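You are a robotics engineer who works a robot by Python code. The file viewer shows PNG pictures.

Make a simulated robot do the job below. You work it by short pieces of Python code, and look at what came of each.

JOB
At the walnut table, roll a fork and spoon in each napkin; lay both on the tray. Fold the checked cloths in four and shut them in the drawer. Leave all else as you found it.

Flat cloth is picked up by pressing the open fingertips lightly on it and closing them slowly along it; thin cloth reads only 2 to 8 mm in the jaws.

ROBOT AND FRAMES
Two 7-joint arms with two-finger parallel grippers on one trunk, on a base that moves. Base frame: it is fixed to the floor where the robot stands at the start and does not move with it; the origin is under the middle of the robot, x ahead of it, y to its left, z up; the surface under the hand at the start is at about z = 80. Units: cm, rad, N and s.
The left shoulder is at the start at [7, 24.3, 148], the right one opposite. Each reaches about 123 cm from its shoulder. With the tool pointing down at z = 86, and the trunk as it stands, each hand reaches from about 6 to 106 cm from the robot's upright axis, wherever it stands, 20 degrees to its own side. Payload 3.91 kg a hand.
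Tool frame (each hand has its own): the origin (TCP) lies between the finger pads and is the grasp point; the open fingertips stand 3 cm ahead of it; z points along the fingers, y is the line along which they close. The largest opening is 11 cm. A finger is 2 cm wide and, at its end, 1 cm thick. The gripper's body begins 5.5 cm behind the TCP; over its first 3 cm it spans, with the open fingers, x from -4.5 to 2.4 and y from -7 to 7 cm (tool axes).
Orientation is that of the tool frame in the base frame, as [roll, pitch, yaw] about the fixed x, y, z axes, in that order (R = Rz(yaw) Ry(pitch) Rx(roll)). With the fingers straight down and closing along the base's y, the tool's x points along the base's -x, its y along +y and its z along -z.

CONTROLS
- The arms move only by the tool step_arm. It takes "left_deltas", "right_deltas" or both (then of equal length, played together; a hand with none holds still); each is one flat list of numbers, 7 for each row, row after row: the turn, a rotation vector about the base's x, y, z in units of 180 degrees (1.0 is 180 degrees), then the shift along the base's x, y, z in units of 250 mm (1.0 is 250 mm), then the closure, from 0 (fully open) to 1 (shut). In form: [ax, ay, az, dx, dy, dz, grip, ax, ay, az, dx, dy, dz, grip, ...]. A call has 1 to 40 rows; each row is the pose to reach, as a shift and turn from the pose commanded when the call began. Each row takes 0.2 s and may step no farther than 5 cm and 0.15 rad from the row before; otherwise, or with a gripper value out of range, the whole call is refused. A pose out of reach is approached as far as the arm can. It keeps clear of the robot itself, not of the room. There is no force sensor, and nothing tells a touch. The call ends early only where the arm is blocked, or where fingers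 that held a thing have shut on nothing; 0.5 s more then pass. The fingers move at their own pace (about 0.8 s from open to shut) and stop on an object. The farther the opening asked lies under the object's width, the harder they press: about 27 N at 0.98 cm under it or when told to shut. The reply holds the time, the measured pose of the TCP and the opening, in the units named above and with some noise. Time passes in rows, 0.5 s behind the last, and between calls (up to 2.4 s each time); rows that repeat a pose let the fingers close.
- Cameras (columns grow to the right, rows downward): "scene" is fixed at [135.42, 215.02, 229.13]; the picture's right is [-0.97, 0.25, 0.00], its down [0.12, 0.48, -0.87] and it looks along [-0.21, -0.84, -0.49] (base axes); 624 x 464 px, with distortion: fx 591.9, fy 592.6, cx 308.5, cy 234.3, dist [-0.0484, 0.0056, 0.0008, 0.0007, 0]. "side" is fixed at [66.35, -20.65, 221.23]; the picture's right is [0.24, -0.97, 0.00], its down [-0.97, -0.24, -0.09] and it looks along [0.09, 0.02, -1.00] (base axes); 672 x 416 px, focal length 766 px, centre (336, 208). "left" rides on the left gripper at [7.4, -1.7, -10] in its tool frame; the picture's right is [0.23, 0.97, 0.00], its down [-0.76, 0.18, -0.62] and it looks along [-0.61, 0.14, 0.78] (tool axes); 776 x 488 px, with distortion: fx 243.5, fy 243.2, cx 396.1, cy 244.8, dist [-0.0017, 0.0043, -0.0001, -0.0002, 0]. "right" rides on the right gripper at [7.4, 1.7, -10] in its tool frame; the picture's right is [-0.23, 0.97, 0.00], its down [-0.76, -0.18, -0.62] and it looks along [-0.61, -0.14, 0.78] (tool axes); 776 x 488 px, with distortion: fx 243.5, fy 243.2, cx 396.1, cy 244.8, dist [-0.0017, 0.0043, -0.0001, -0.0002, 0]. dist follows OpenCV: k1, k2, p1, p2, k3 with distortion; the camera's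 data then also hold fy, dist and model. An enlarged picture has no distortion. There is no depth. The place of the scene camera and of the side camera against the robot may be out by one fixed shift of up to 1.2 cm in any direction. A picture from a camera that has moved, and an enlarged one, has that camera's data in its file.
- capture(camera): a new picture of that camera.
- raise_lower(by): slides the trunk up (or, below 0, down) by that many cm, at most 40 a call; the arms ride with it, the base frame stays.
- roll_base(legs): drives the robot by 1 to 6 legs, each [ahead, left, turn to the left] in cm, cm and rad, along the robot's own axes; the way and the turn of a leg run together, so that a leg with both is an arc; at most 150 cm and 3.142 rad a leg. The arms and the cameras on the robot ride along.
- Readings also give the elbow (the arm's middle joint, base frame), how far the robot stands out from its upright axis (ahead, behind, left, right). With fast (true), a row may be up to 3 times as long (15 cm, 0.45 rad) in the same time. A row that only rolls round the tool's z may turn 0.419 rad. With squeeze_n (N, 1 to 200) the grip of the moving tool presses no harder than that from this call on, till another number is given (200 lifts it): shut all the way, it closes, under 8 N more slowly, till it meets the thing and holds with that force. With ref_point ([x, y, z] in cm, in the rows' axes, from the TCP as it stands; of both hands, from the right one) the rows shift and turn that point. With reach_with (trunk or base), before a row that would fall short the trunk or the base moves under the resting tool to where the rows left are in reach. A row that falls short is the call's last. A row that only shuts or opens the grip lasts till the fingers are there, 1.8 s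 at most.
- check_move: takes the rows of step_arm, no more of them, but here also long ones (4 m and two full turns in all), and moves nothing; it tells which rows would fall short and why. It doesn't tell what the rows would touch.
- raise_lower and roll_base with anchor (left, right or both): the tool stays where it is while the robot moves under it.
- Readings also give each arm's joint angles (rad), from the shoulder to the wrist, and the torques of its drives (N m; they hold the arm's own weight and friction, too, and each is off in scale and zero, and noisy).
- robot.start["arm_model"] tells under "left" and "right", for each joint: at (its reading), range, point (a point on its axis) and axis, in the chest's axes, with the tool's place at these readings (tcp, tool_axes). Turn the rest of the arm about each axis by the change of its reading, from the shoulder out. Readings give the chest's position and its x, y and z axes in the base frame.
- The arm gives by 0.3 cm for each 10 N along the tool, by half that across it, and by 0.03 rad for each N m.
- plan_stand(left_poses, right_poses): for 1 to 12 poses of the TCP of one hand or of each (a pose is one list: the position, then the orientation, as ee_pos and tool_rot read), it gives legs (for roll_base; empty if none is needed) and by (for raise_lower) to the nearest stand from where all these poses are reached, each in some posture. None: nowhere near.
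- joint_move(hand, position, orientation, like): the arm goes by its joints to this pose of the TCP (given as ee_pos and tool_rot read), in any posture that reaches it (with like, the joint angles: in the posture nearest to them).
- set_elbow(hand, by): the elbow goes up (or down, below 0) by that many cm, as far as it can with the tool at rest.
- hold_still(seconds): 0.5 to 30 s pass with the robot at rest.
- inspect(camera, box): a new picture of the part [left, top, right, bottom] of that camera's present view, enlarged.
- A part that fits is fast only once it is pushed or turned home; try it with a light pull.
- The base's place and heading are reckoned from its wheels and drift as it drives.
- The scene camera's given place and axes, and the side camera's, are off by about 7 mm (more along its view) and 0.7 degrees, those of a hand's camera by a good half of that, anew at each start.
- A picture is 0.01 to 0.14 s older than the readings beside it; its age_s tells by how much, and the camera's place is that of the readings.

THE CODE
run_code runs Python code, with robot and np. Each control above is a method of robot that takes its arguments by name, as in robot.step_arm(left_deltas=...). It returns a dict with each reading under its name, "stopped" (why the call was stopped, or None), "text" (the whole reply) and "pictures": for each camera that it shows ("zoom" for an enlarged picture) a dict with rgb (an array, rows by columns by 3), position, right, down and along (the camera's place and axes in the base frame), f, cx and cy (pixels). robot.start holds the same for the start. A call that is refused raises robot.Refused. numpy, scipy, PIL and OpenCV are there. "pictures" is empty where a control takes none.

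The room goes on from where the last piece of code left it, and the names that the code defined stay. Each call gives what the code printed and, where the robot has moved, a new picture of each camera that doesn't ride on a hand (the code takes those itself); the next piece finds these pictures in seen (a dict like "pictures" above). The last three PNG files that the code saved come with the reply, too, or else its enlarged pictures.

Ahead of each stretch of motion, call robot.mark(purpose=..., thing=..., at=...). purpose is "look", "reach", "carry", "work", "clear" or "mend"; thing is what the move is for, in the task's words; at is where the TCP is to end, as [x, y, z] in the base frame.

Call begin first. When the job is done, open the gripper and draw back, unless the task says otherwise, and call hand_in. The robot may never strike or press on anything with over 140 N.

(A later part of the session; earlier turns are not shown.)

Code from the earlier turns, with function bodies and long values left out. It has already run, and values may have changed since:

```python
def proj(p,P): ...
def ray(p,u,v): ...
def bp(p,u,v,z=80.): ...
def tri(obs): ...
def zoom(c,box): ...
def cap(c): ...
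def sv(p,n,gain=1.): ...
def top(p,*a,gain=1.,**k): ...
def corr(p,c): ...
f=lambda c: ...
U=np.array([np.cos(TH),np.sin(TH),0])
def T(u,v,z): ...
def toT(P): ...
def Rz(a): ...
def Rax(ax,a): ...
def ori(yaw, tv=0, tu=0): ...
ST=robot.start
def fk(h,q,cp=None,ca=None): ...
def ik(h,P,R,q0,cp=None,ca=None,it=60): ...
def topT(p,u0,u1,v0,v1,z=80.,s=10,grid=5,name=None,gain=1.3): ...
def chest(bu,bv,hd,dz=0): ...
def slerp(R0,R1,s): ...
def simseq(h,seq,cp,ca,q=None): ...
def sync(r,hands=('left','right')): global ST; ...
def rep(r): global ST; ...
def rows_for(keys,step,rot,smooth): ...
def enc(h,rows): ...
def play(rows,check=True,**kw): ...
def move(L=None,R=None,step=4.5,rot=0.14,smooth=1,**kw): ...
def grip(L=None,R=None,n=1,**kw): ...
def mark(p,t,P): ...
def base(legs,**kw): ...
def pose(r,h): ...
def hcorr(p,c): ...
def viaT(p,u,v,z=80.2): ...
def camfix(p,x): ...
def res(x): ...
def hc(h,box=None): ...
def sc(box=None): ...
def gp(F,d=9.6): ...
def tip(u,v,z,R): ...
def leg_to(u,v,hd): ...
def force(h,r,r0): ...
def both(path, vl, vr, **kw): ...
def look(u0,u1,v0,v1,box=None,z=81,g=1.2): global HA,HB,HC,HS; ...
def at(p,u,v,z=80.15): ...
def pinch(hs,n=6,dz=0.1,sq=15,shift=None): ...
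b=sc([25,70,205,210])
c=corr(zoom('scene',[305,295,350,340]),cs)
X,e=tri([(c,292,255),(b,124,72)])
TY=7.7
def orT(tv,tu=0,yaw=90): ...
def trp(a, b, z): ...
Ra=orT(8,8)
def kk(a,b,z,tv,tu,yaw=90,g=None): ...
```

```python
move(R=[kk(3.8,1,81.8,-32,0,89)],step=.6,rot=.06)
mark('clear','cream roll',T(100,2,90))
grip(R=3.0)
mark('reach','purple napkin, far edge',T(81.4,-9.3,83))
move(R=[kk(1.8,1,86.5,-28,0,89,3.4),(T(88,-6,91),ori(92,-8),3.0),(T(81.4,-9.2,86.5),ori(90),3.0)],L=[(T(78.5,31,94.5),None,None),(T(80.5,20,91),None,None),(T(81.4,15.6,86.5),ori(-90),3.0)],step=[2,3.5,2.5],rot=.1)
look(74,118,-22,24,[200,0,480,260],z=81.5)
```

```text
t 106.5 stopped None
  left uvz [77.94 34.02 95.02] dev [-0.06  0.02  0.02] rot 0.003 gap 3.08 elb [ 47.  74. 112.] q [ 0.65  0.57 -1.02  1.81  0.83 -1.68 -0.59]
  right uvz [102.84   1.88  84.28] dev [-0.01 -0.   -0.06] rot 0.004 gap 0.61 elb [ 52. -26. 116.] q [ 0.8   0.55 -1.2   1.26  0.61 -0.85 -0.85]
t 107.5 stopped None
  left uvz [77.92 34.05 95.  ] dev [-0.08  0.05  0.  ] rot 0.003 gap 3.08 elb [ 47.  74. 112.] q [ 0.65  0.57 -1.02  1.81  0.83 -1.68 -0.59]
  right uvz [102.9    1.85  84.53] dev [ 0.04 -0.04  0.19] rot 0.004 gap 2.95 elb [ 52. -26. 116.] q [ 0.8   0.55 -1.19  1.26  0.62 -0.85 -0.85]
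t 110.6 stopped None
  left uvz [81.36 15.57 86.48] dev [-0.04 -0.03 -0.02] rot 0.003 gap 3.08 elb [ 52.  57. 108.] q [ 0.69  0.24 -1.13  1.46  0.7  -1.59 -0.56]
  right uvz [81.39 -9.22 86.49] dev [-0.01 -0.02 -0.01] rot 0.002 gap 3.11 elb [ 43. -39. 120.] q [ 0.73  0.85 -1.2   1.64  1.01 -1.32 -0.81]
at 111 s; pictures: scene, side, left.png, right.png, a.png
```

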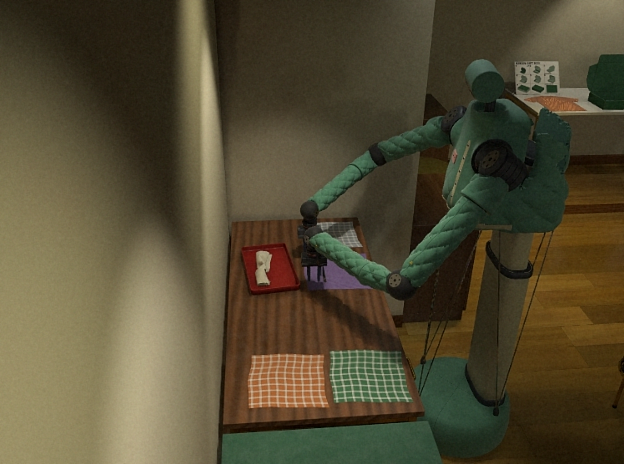

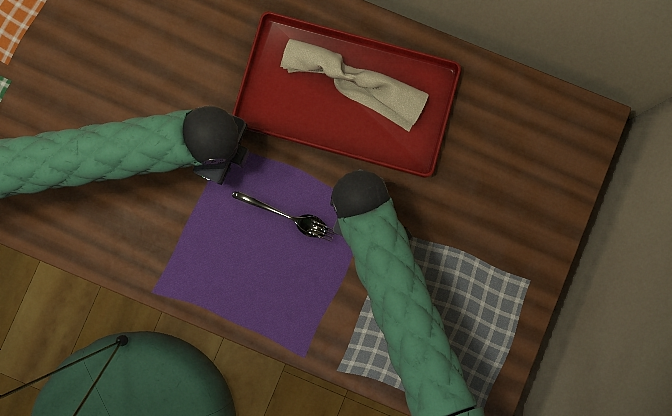

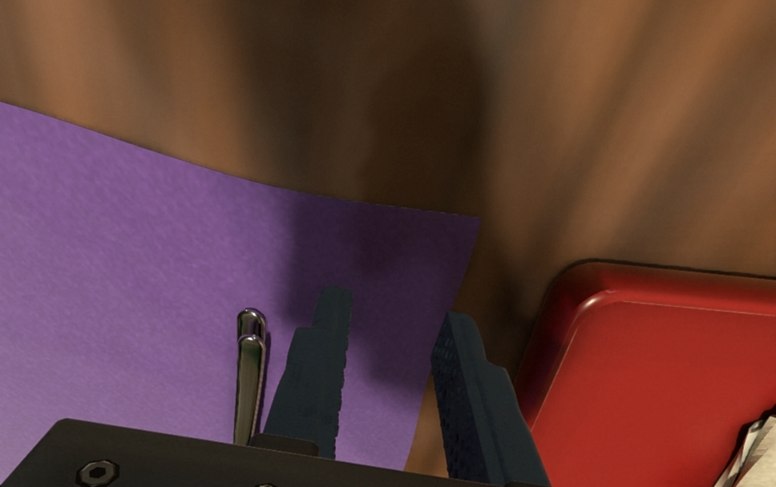

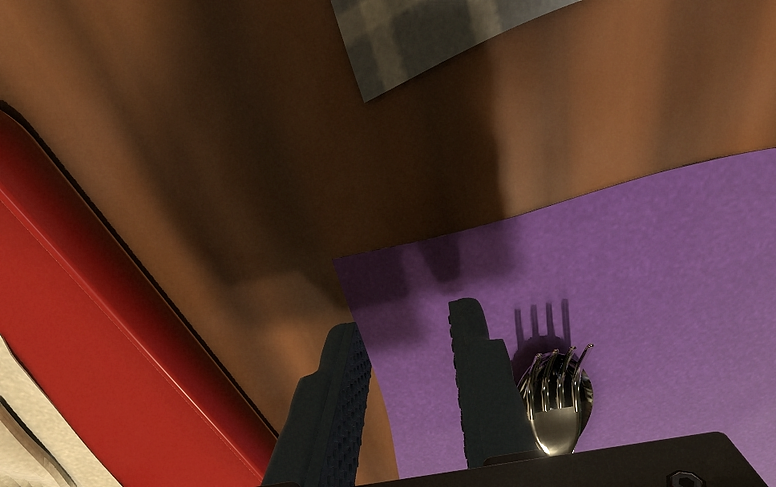

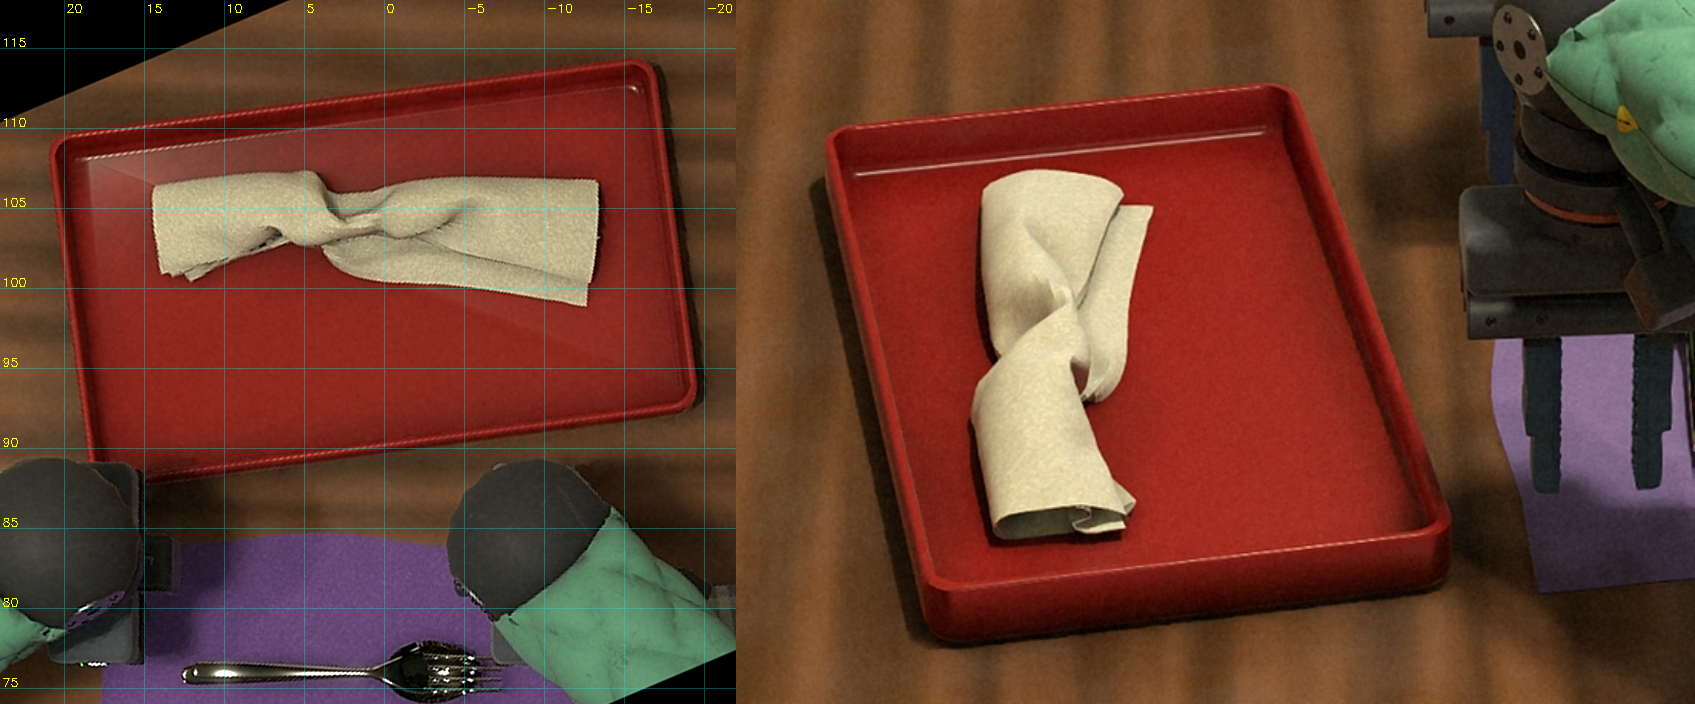

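```python
mark('reach','purple napkin, far edge',T(81.4,-9.3,83))
r=robot.set_elbow(hand='right',by=-17);rep(r)
cl,el,cr,er=at(HA,479,217),at(HA,455,300),at(HB,333,260),at(HB,357,322);print(cl,el,cr,er)
simseq('right',[(tip(69,-9.3,81.5,ori(90,-30)),ori(90,-30)),(T(56,-9.3,83),ori(90)),(tip(80,-9.3,82,ori(90,18)),ori(90,18)),(T(72,-9.3,83),ori(90))],np.array(ST['chest position']),ST['chest axes'],np.array(ST['right_joint angles']))
```

```text
t 112.4 stopped None
  left uvz [81.34 15.61 86.51] dev [-0.06  0.01  0.01] rot 0.003 gap 3.08 elb [ 52.  57. 108.] q [ 0.69  0.23 -1.13  1.46  0.7  -1.59 -0.56]
  right uvz [81.34 -9.17 86.47] dev [-0.06  0.03 -0.03] rot 0.002 gap 3.11 elb [ 34. -27. 104.] q [ 0.29  0.53 -0.43  1.64  0.59 -1.68 -1.16]
[83.78 19.04 80.15] [84.04 15.67 80.15] [ 83.96 -11.4   80.15] [83.88 -8.54 80.15]
right [68. -9. 84.] err 0.000 [-0.16  0.62 -0.34  1.98  0.24 -1.12 -1.01] elbow [ 13. -32. 103.]
right [56. -9. 83.] err 0.000 [-0.18  0.68 -0.37  2.03  0.54 -1.57 -1.01] elbow [ 13. -34. 105.]
right [81. -9. 85.] err 0.000 [ 0.41  0.48 -0.49  1.42  0.71 -1.89 -1.2 ] elbow [ 39. -25. 105.]
right [72. -9. 83.] err 0.000 [ 0.13  0.58 -0.43  1.75  0.59 -1.61 -1.11] elbow [ 26. -30. 103.]
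at 112 s; pictures: scene, side
```

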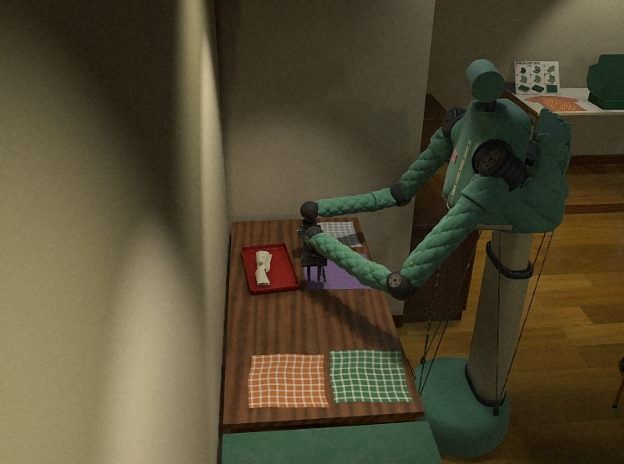

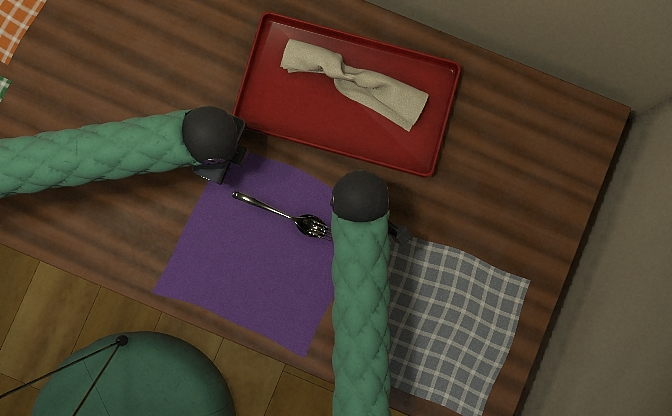

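```python
vl,vr=16.4,-9.0
move(L=[(T(81.8,vl,83.8),None,None),(T(81.8,vl,82.93),None,None)],R=[(T(81.7,vr,83.8),None,None),(T(81.7,vr,82.96),None,None)],step=[1.5,.5])
mark('work','purple napkin: roll the edge over the cutlery',T(70,vr,84))
r=pinch(['left','right'],n=7,dz=.08,shift={'left':-U*1.0,'right':-U*1.0})
look(52,88,-16,24,[140,120,400,380],g=1.5)
```

```text
t 113.9 stopped None
  left uvz [81.79 16.35 83.14] dev [-0.01 -0.05  0.21] rot 0.005 gap 2.81 elb [ 51.  57. 107.] q [ 0.68  0.23 -1.14  1.39  0.69 -1.53 -0.59]
  right uvz [81.7  -9.01 83.16] dev [ 0.   -0.01  0.2 ] rot 0.003 gap 2.83 elb [ 34. -26. 103.] q [ 0.29  0.51 -0.45  1.57  0.58 -1.62 -1.18]
t 115.8 stopped None
  left uvz [80.85 16.32 83.14] dev [ 0.05 -0.08  0.13] rot 0.006 gap 0.67 elb [ 51.  57. 107.] q [ 0.66  0.24 -1.14  1.42  0.68 -1.53 -0.58]
  right uvz [80.71 -9.03 83.17] dev [ 0.01 -0.03  0.13] rot 0.008 gap 0.7 elb [ 33. -27. 103.] q [ 0.27  0.52 -0.45  1.6   0.58 -1.61 -1.17]
at 116 s; pictures: scene, side, left.png, right.png, a.png
```

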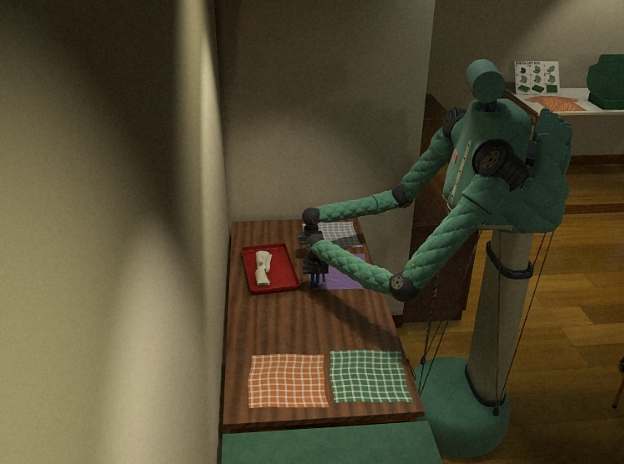

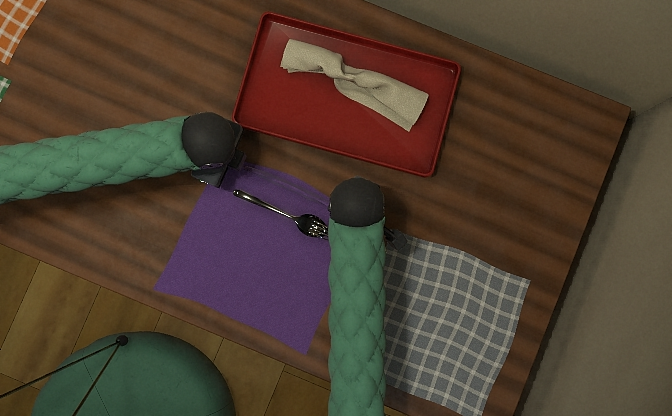

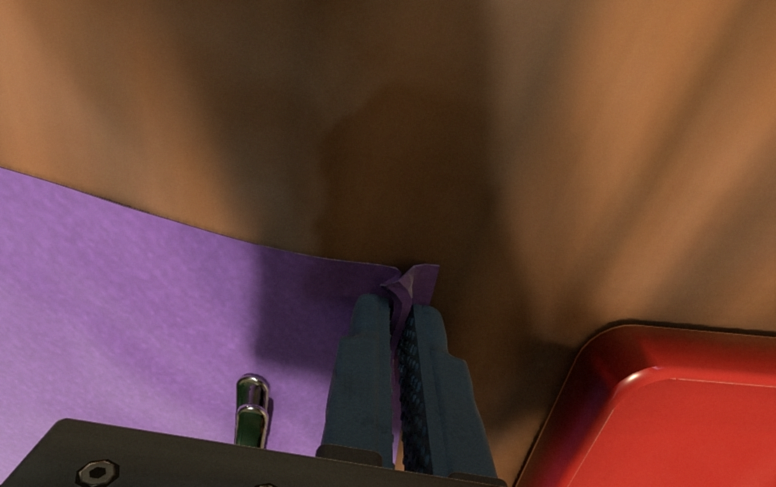

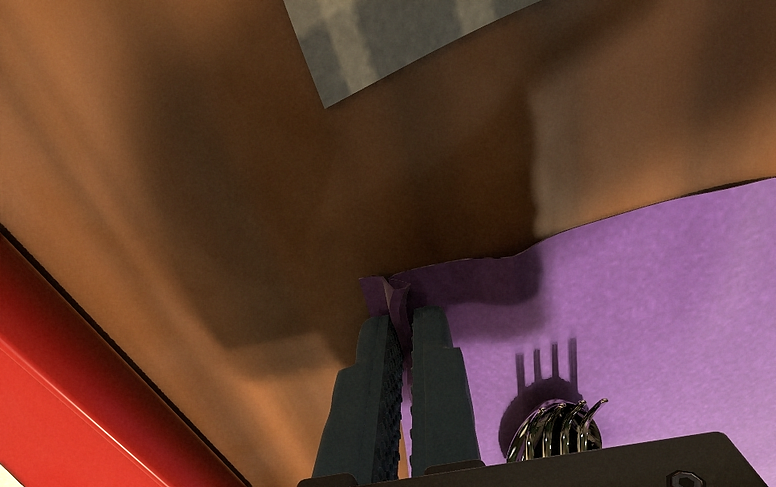

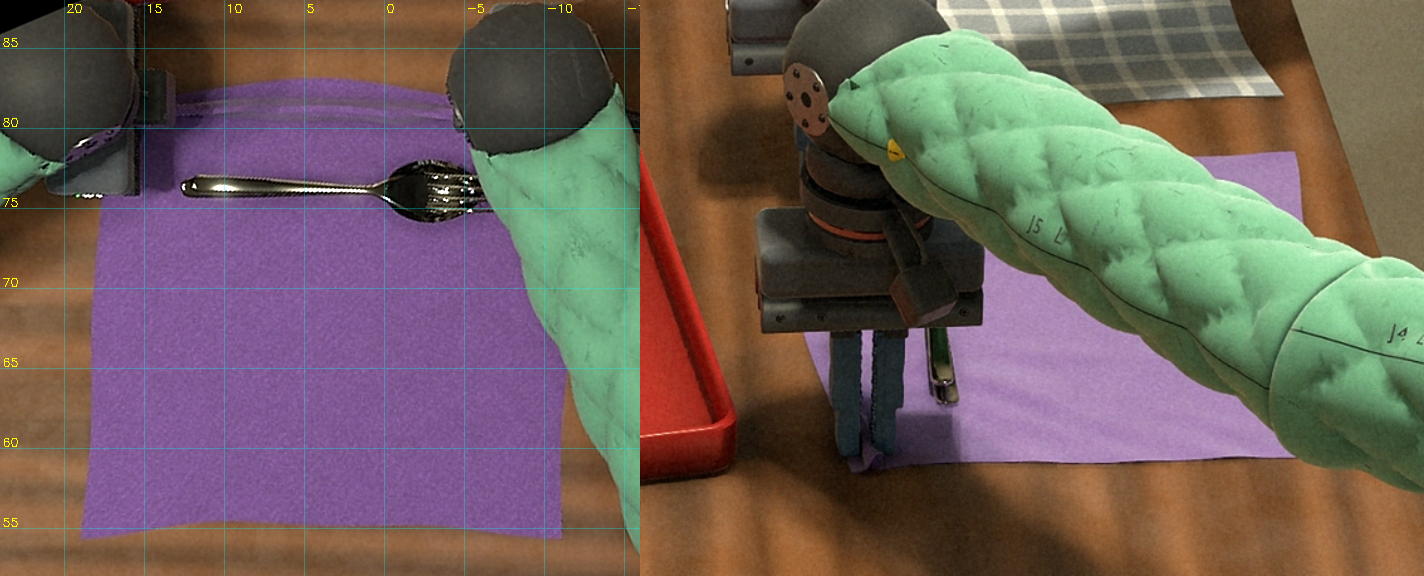

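```python
both([(80.1,83.2,-4,None),(77.3,85.8,-11,None),(73.6,85.6,-18,None),(70.8,83.5,-22,None),(70.4,81.2,-22,None)],vl,vr,step=1.6,rot=.08)
look(52,88,-16,24,[140,120,400,380],g=1.5)
```

```text
t 119.3 stopped None
  left uvz [69.24 16.36 83.97] dev [-0.04 -0.04 -0.01] rot 0.006 gap 0.65 elb [ 44.  63. 104.] q [ 0.53  0.36 -1.28  1.78  0.24 -1.48 -0.3 ]
  right uvz [69.27 -9.05 83.93] dev [-0.   -0.05 -0.05] rot 0.005 gap 0.7 elb [ 17. -32. 103.] q [-0.08  0.62 -0.37  1.95  0.35 -1.27 -1.04]
at 119 s; pictures: scene, side, left.png, right.png, a.png
```

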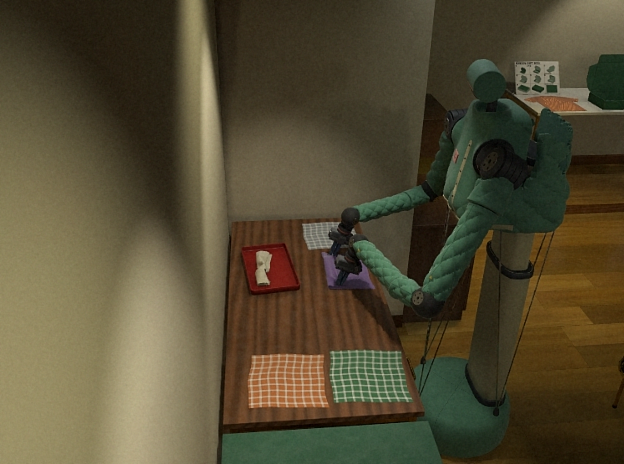

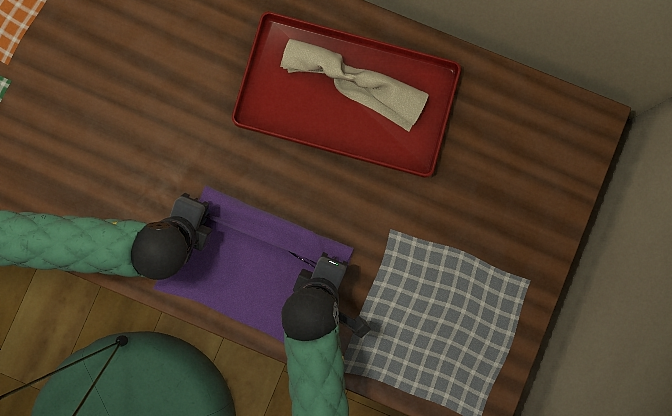

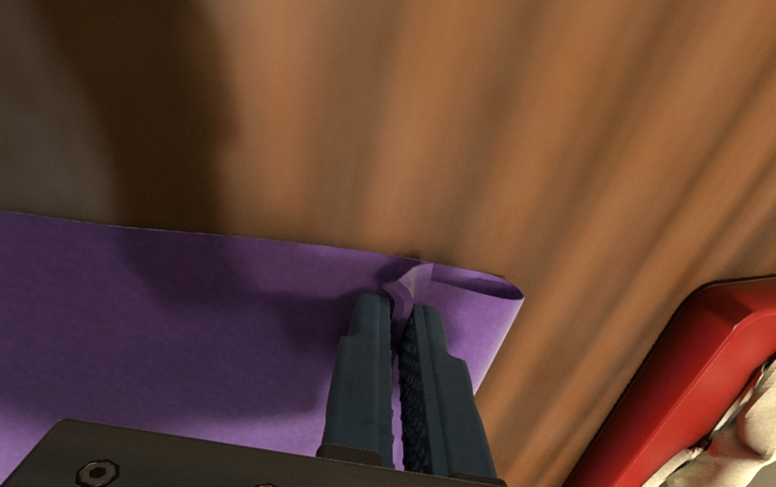

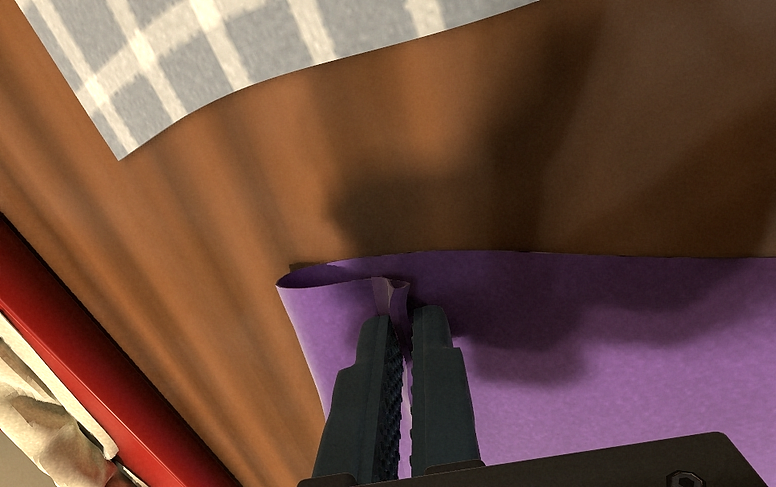

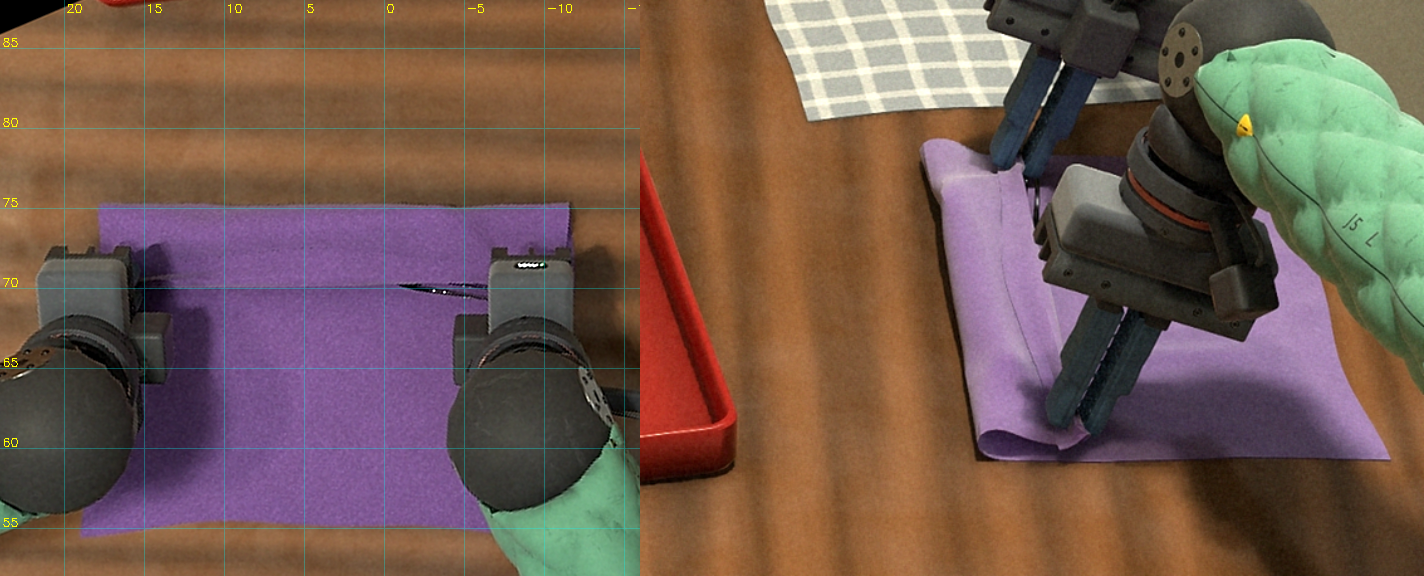

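```python
mark('clear','purple napkin',T(66,vr,88))
grip(2.0,2.0)
mark('reach','purple napkin, near edge',T(56.9,-8.4,83))
both([(68.6,84.5,-20,None),(61,86,-6,3.0),(57.2,83,0,3.0)],16.7,-8.4,step=2.5,rot=.1)
look(50,84,-16,24,[140,120,400,380],g=1.5)
```

```text
t 119.9 stopped None
  left uvz [69.23 16.5  84.03] dev [-0.05  0.1   0.05] rot 0.008 gap 1.94 elb [ 44.  63. 104.] q [ 0.53  0.36 -1.28  1.78  0.23 -1.47 -0.3 ]
  right uvz [69.27 -9.03 83.96] dev [-0.01 -0.03 -0.02] rot 0.007 gap 2.02 elb [ 17. -32. 103.] q [-0.08  0.62 -0.36  1.95  0.35 -1.27 -1.04]
t 122.1 stopped None
  left uvz [57.21 16.74 86.04] dev [0.01 0.04 0.04] rot 0.004 gap 2.95 elb [ 40.  64. 102.] q [ 0.45  0.38 -1.23  1.92  0.55 -1.7  -0.3 ]
  right uvz [57.16 -8.49 85.97] dev [-0.04 -0.09 -0.03] rot 0.007 gap 3.01 elb [ 14. -34. 105.] q [-0.16  0.68 -0.36  2.09  0.55 -1.62 -0.99]
at 122 s; pictures: scene, side, left.png, right.png, a.png
```

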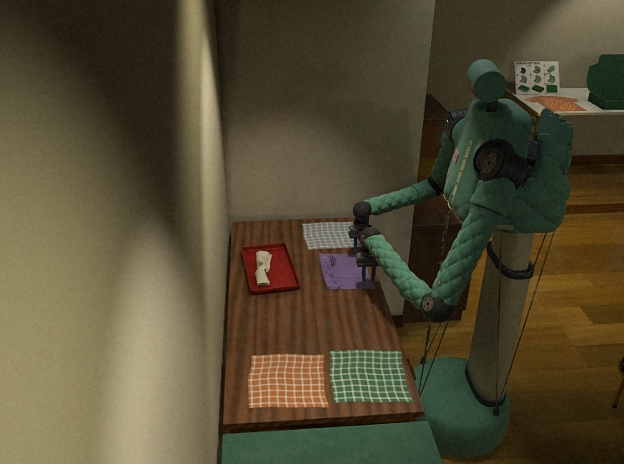

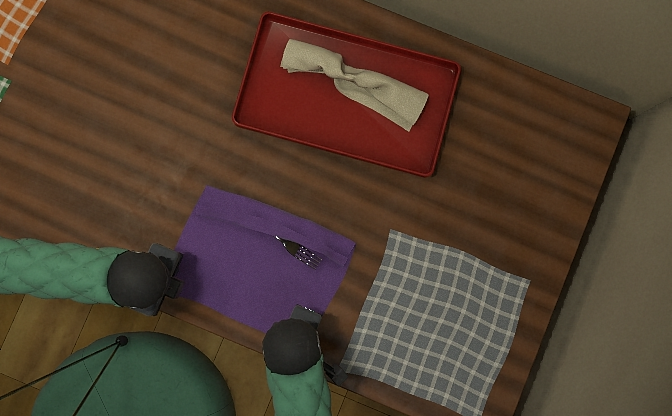

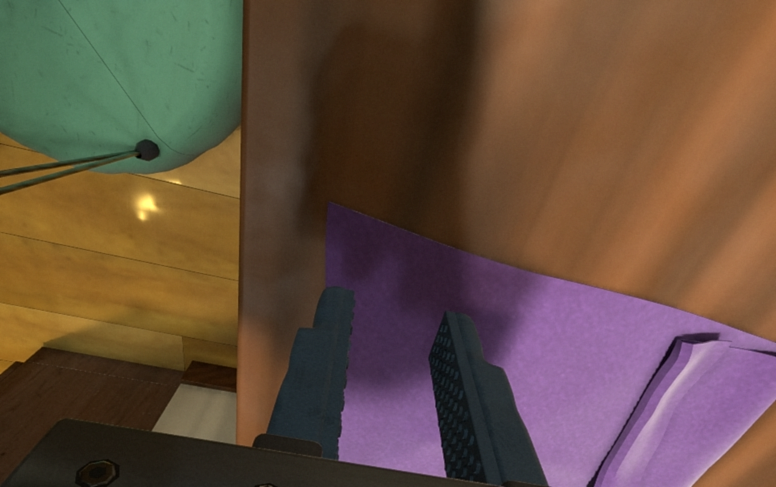

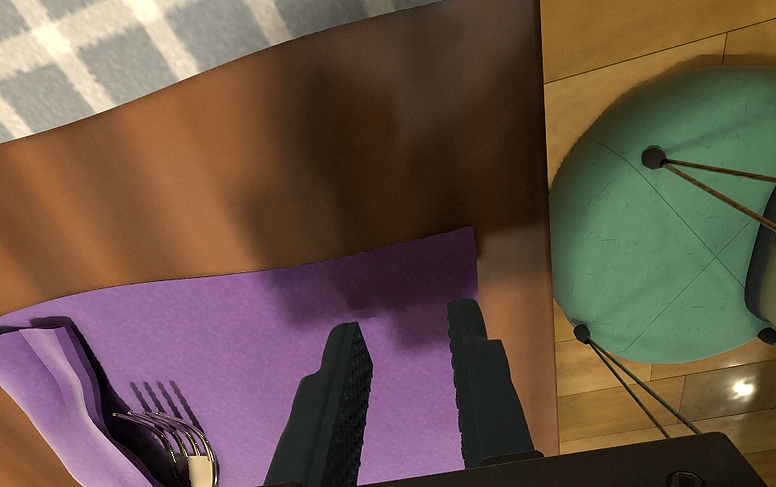

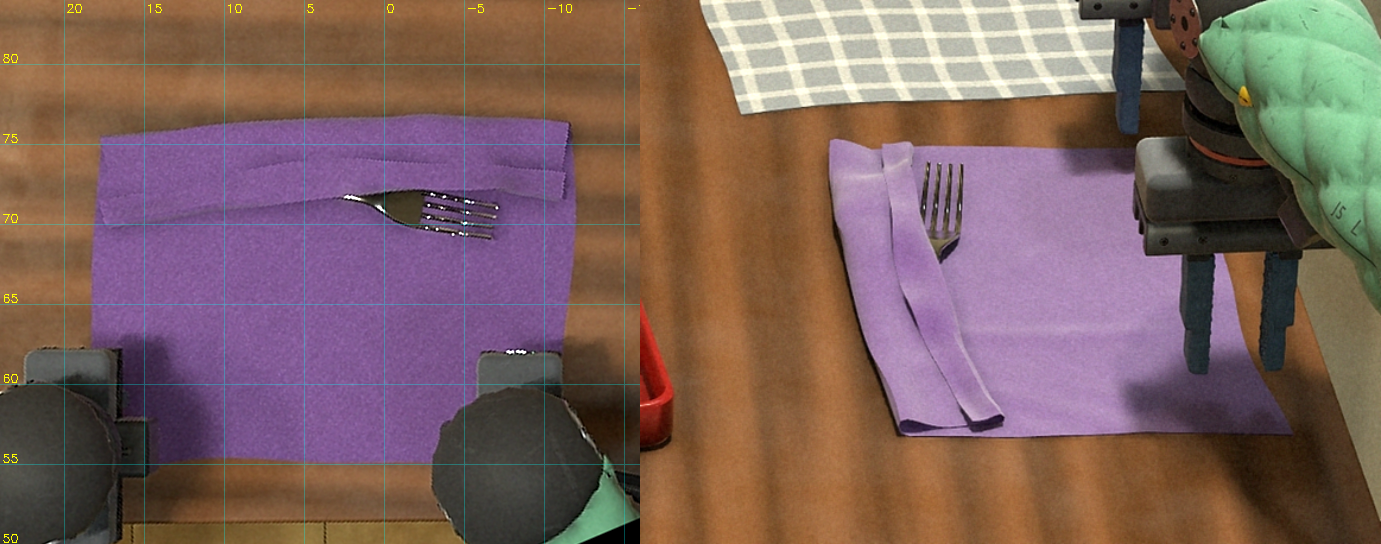

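```python
mark('mend','purple napkin: edge over the fork',T(72.3,-9.1,83.5))
move(L=[(T(66,16.2,87.5),None,3.4),(T(70.9,15.9,86),None,None),(T(70.9,15.9,83.5),None,None)],R=[(T(67,-8.9,87.5),None,3.4),(T(72.3,-9.1,86),None,None),(T(72.3,-9.1,83.52),None,None)],step=[3,2.5,1])
r=pinch(['left','right'],n=6,dz=0,shift={'left':-U*.5,'right':-U*.5})
look(56,84,-16,24,[140,120,400,380],g=1.5)
```

```text
t 124.6 stopped None
  left uvz [70.87 15.98 83.44] dev [-0.03  0.08 -0.06] rot 0.006 gap 3.26 elb [ 46.  60. 104.] q [ 0.57  0.3  -1.18  1.63  0.63 -1.6  -0.46]
  right uvz [72.25 -9.14 83.46] dev [-0.05 -0.04 -0.06] rot 0.006 gap 3.31 elb [ 26. -30. 103.] q [ 0.12  0.58 -0.42  1.78  0.58 -1.63 -1.11]
t 128.4 stopped None
  left uvz [70.42 15.96 83.51] dev [0.02 0.06 0.01] rot 0.005 gap 0.18 elb [ 46.  60. 104.] q [ 0.56  0.3  -1.18  1.64  0.62 -1.6  -0.45]
  right uvz [71.73 -9.14 83.47] dev [-0.07 -0.04 -0.05] rot 0.004 gap 0.23 elb [ 26. -30. 103.] q [ 0.11  0.59 -0.42  1.79  0.58 -1.63 -1.1 ]
at 128 s; pictures: scene, side, left.png, right.png, a.png
```

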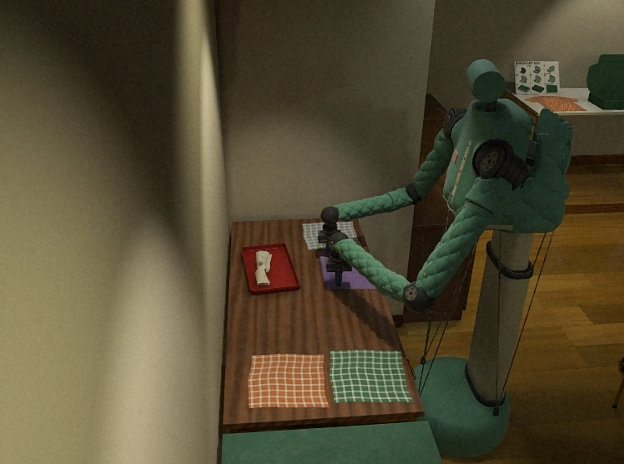

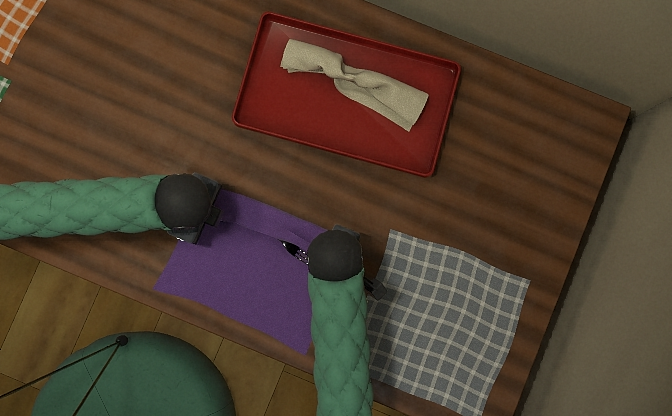

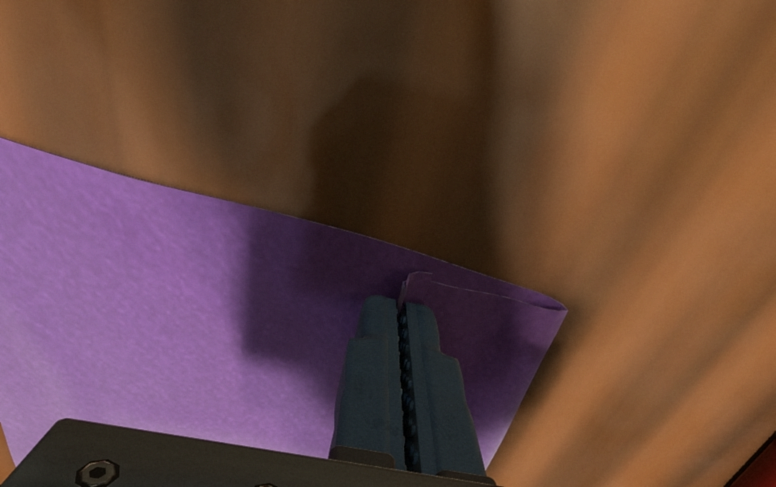

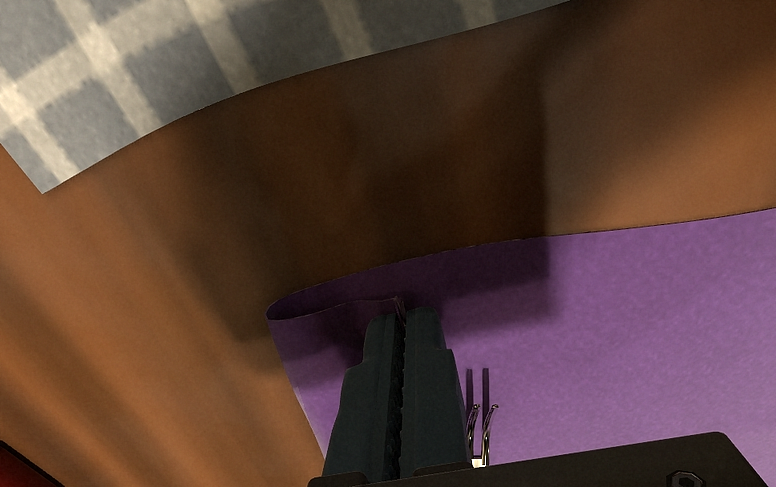

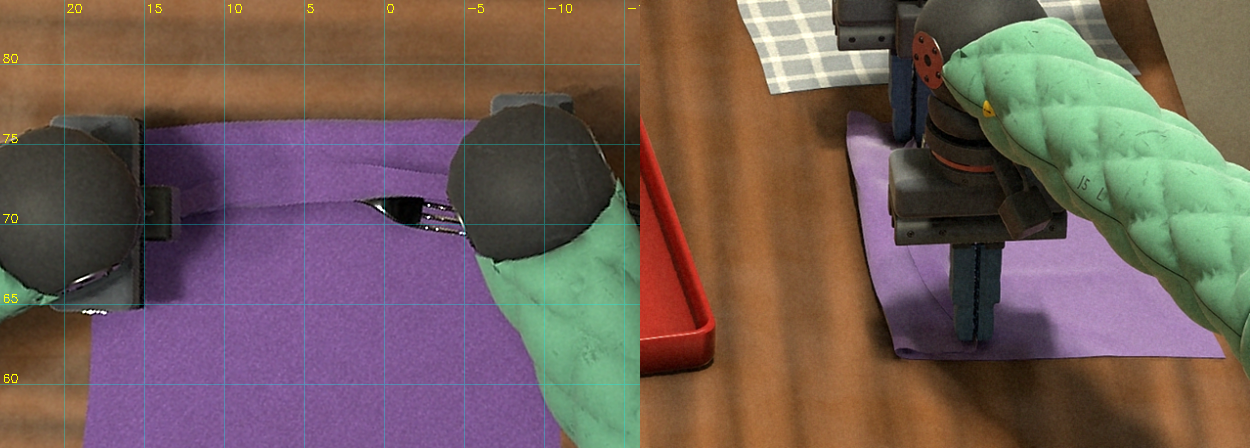

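```python
def k2(u,v,z,t,yaw,g=None):
    R=ori(yaw,t); return (tip(u,v,z,R),R,g)
move(L=[k2(70.6,15.9,83.3,-8,-90),k2(68.8,15.9,83.6,-20,-90),k2(67.8,15.9,81.5,-32,-90)],R=[k2(71.4,-9.1,83.6,-8,90),k2(68.6,-9.1,84,-20,90),k2(67.3,-9.1,81.6,-32,90)],step=1.1,rot=.08)
look(56,84,-16,24,[140,120,400,380],g=1.5)
```

```text
t 130.9 stopped None
  left uvz [66.21 16.   84.03] dev [ 0.    0.1  -0.01] rot 0.004 gap 0.2 elb [ 42.  64. 103.] q [ 0.49  0.38 -1.35  1.84  0.01 -1.45 -0.21]
  right uvz [65.69 -9.18 84.13] dev [-0.02 -0.08 -0.01] rot 0.004 gap 0.22 elb [ 11. -32. 104.] q [-0.22  0.64 -0.33  2.02  0.2  -1.08 -0.98]
at 131 s; pictures: scene, side, left.png, right.png, a.png
```

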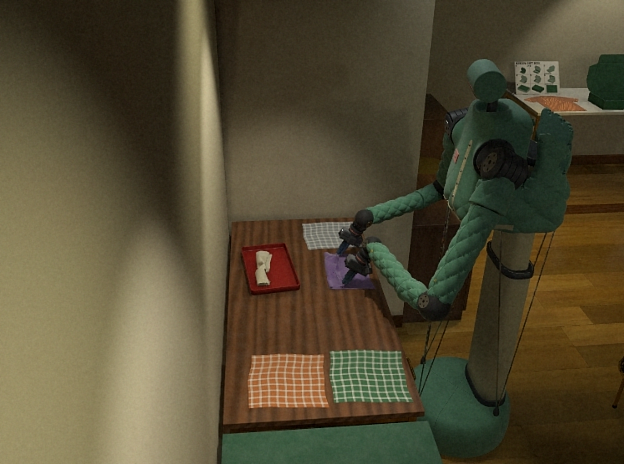

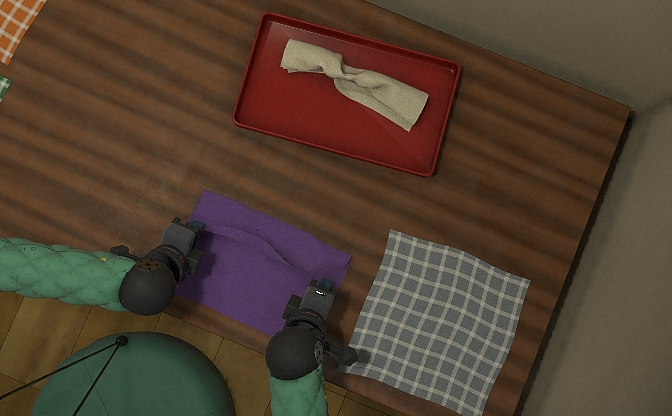

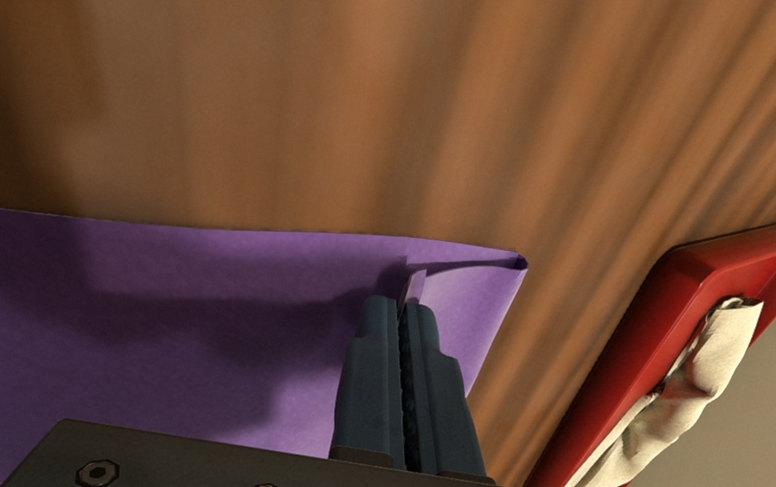

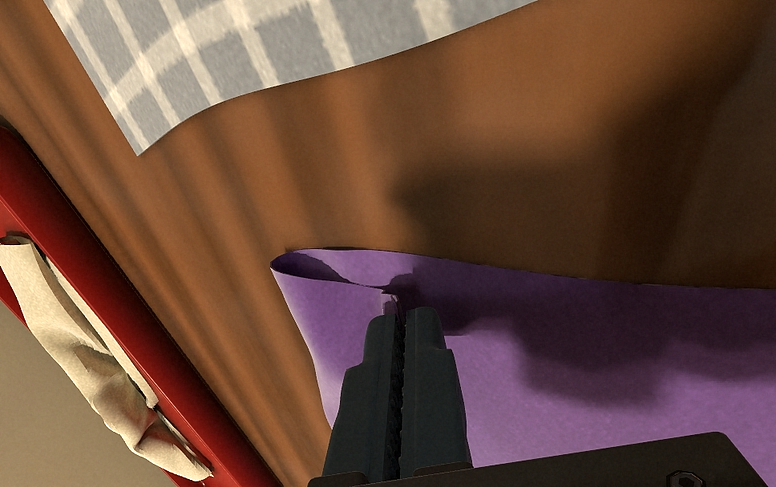

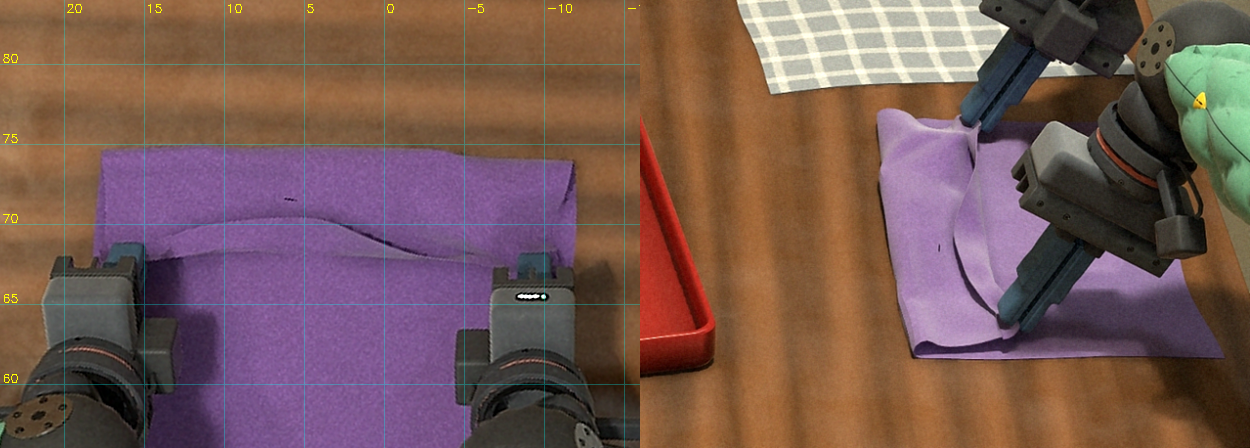

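```python
mark('clear','purple napkin',T(64,-9,88))
grip(1.8,1.8)
mark('reach','purple napkin, near edge',T(56.9,-8.4,83))
move(L=[k2(65.8,16,84.3,-26,-90),k2(60,16.5,85,-8,-90,3.0),k2(57,16.7,82.5,0,-90)],R=[k2(65.3,-9,84.3,-26,90),k2(60,-8.6,85,-8,90,3.0),k2(57,-8.4,82.5,0,90)],step=2.5,rot=.11)
look(50,84,-16,24,[140,120,400,380],g=1.5)
```

```text
t 131.6 stopped None
  left uvz [66.17 16.   84.05] dev [-0.04  0.1   0.01] rot 0.004 gap 1.78 elb [ 42.  64. 103.] q [ 0.49  0.38 -1.35  1.84  0.01 -1.45 -0.21]
  right uvz [65.64 -9.13 84.11] dev [-0.07 -0.03 -0.03] rot 0.005 gap 1.82 elb [ 11. -32. 104.] q [-0.22  0.64 -0.33  2.02  0.2  -1.08 -0.98]
t 133.6 stopped None
  left uvz [57.02 16.75 85.57] dev [0.02 0.05 0.07] rot 0.002 gap 2.99 elb [ 40.  64. 102.] q [ 0.44  0.38 -1.23  1.91  0.54 -1.69 -0.31]
  right uvz [56.93 -8.41 85.53] dev [-0.07 -0.01  0.03] rot 0.007 gap 3.02 elb [ 14. -34. 106.] q [-0.16  0.69 -0.37  2.08  0.56 -1.61 -0.98]
at 134 s; pictures: scene, side, left.png, right.png, a.png
```

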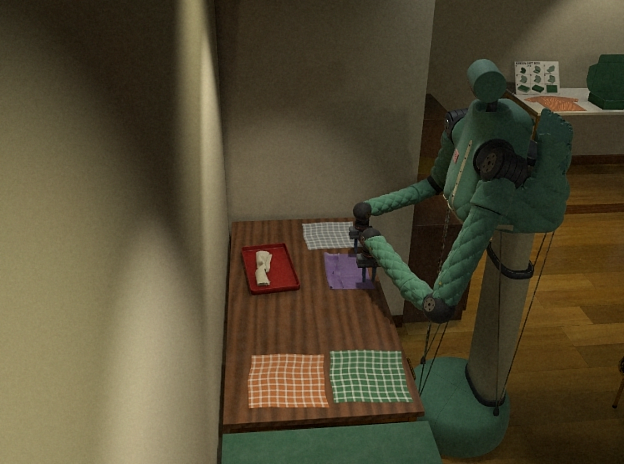

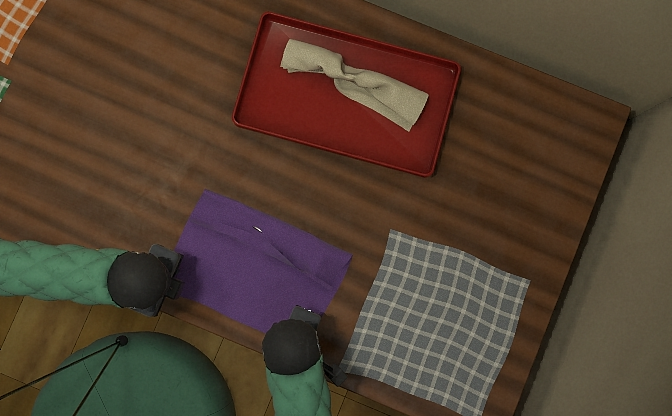

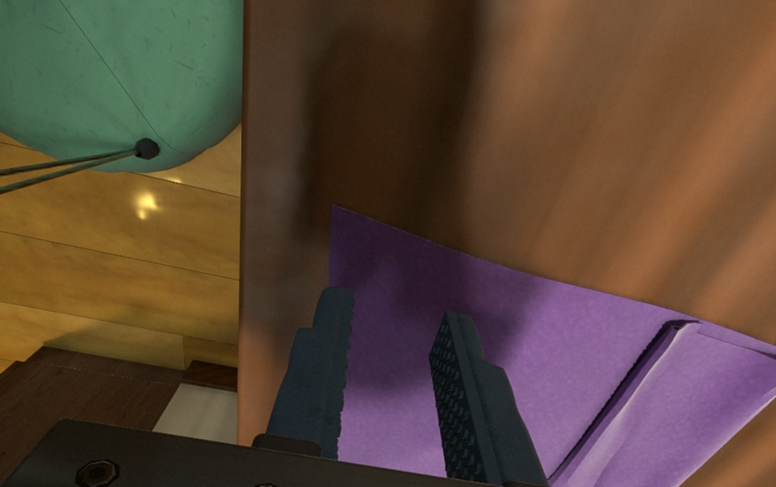

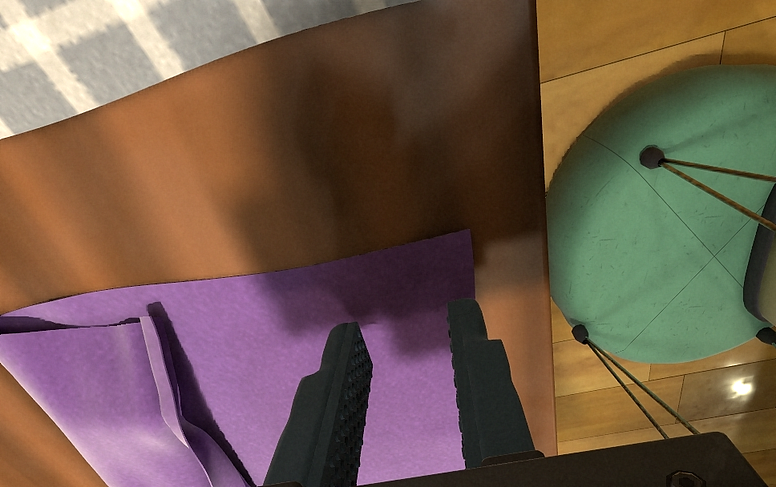

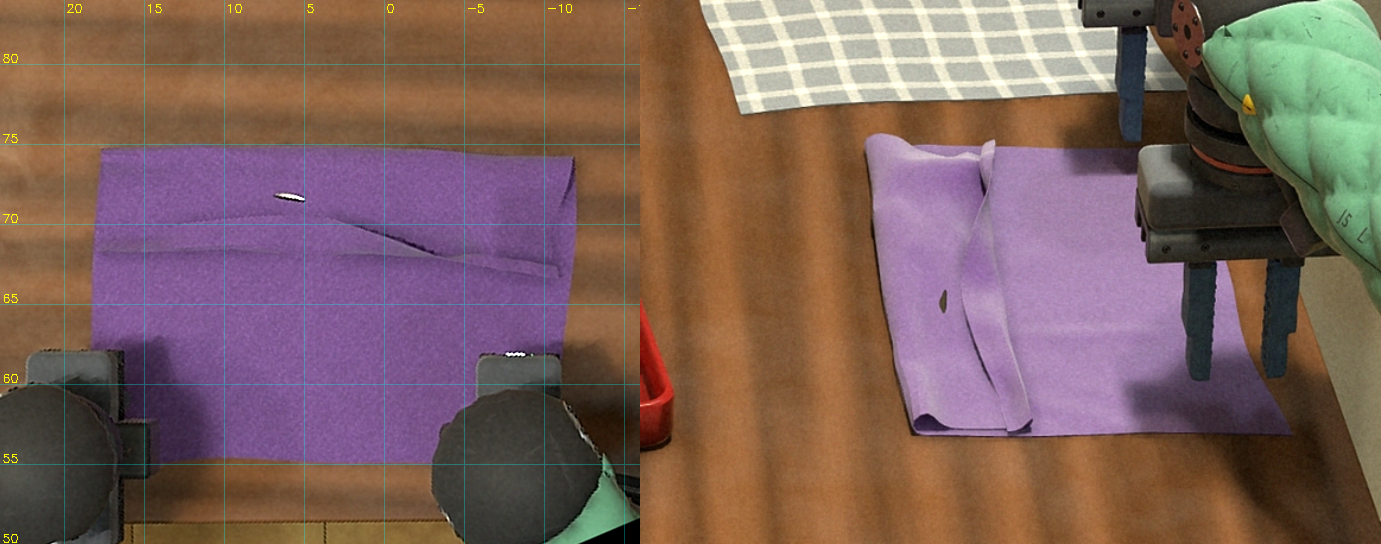

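```python
cl,el,cr,er=at(HA,332,206),at(HA,330,285),at(HB,470,230),at(HB,474,297);print(cl,el,cr,er)
ul=el[0]+.7+1.5;ur=er[0]+.7+1.5;vl=cl[1]-2.6;vr=cr[1]+2.5
assert 56<ul<58.5 and 56<ur<58.5
move(L=[(T(ul,vl,83.8),None,None),(T(ul,vl,82.93),None,None)],R=[(T(ur,vr,83.8),None,None),(T(ur,vr,82.96),None,None)],step=[1.3,.5])
mark('work','purple napkin: wrap the free side over the roll',T(81,vr,84))
r=pinch(['left','right'],n=7,dz=.08,shift={'left':U*1.0,'right':U*1.0})
assert r['left_finger_gap']>.15 and r['right_finger_gap']>.15
both([(59,83.2,2,None),(62,87,5,None),(66,90.2,9,None),(70.5,91,13,None),(75.3,89.4,17,None),(79,85.6,20,None),(80.3,81.4,21,None)],vl,vr,step=2,rot=.08)
look(56,88,-16,24,[140,120,400,380],g=1.5)
```

```text
[54.16 19.62 80.15] [54.53 16.74 80.15] [ 54.08 -10.82  80.15] [54.3  -8.21 80.15]
t 134.8 stopped None
  left uvz [56.74 17.09 83.13] dev [0.01 0.07 0.2 ] rot 0.003 gap 2.99 elb [ 39.  64. 102.] q [ 0.42  0.38 -1.24  1.88  0.52 -1.65 -0.32]
  right uvz [56.46 -8.37 83.15] dev [-0.04 -0.05  0.19] rot 0.006 gap 3.02 elb [ 13. -34. 105.] q [-0.17  0.67 -0.37  2.05  0.53 -1.58 -1.  ]
t 136.5 stopped None
  left uvz [57.72 17.06 83.12] dev [-0.01  0.04  0.11] rot 0.004 gap 0.2 elb [ 39.  64. 102.] q [ 0.43  0.37 -1.23  1.86  0.53 -1.65 -0.33]
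  right uvz [57.47 -8.34 83.15] dev [-0.03 -0.02  0.11] rot 0.005 gap 0.65 elb [ 14. -34. 105.] q [-0.15  0.67 -0.38  2.03  0.54 -1.58 -1.  ]
t 141.1 stopped None
  left uvz [81.38 17.09 84.19] dev [ 0.01  0.07 -0.01] rot 0.005 gap 0.2 elb [ 55.  55. 110.] q [ 0.76  0.19 -1.16  1.24  1.04 -1.7  -0.66]
  right uvz [81.38 -8.37 84.14] dev [ 0.01 -0.05 -0.06] rot 0.003 gap 0.61 elb [ 43. -30. 111.] q [ 0.55  0.62 -0.81  1.41  0.99 -1.77 -1.04]
at 141 s; pictures: scene, side, left.png, right.png, a.png
```

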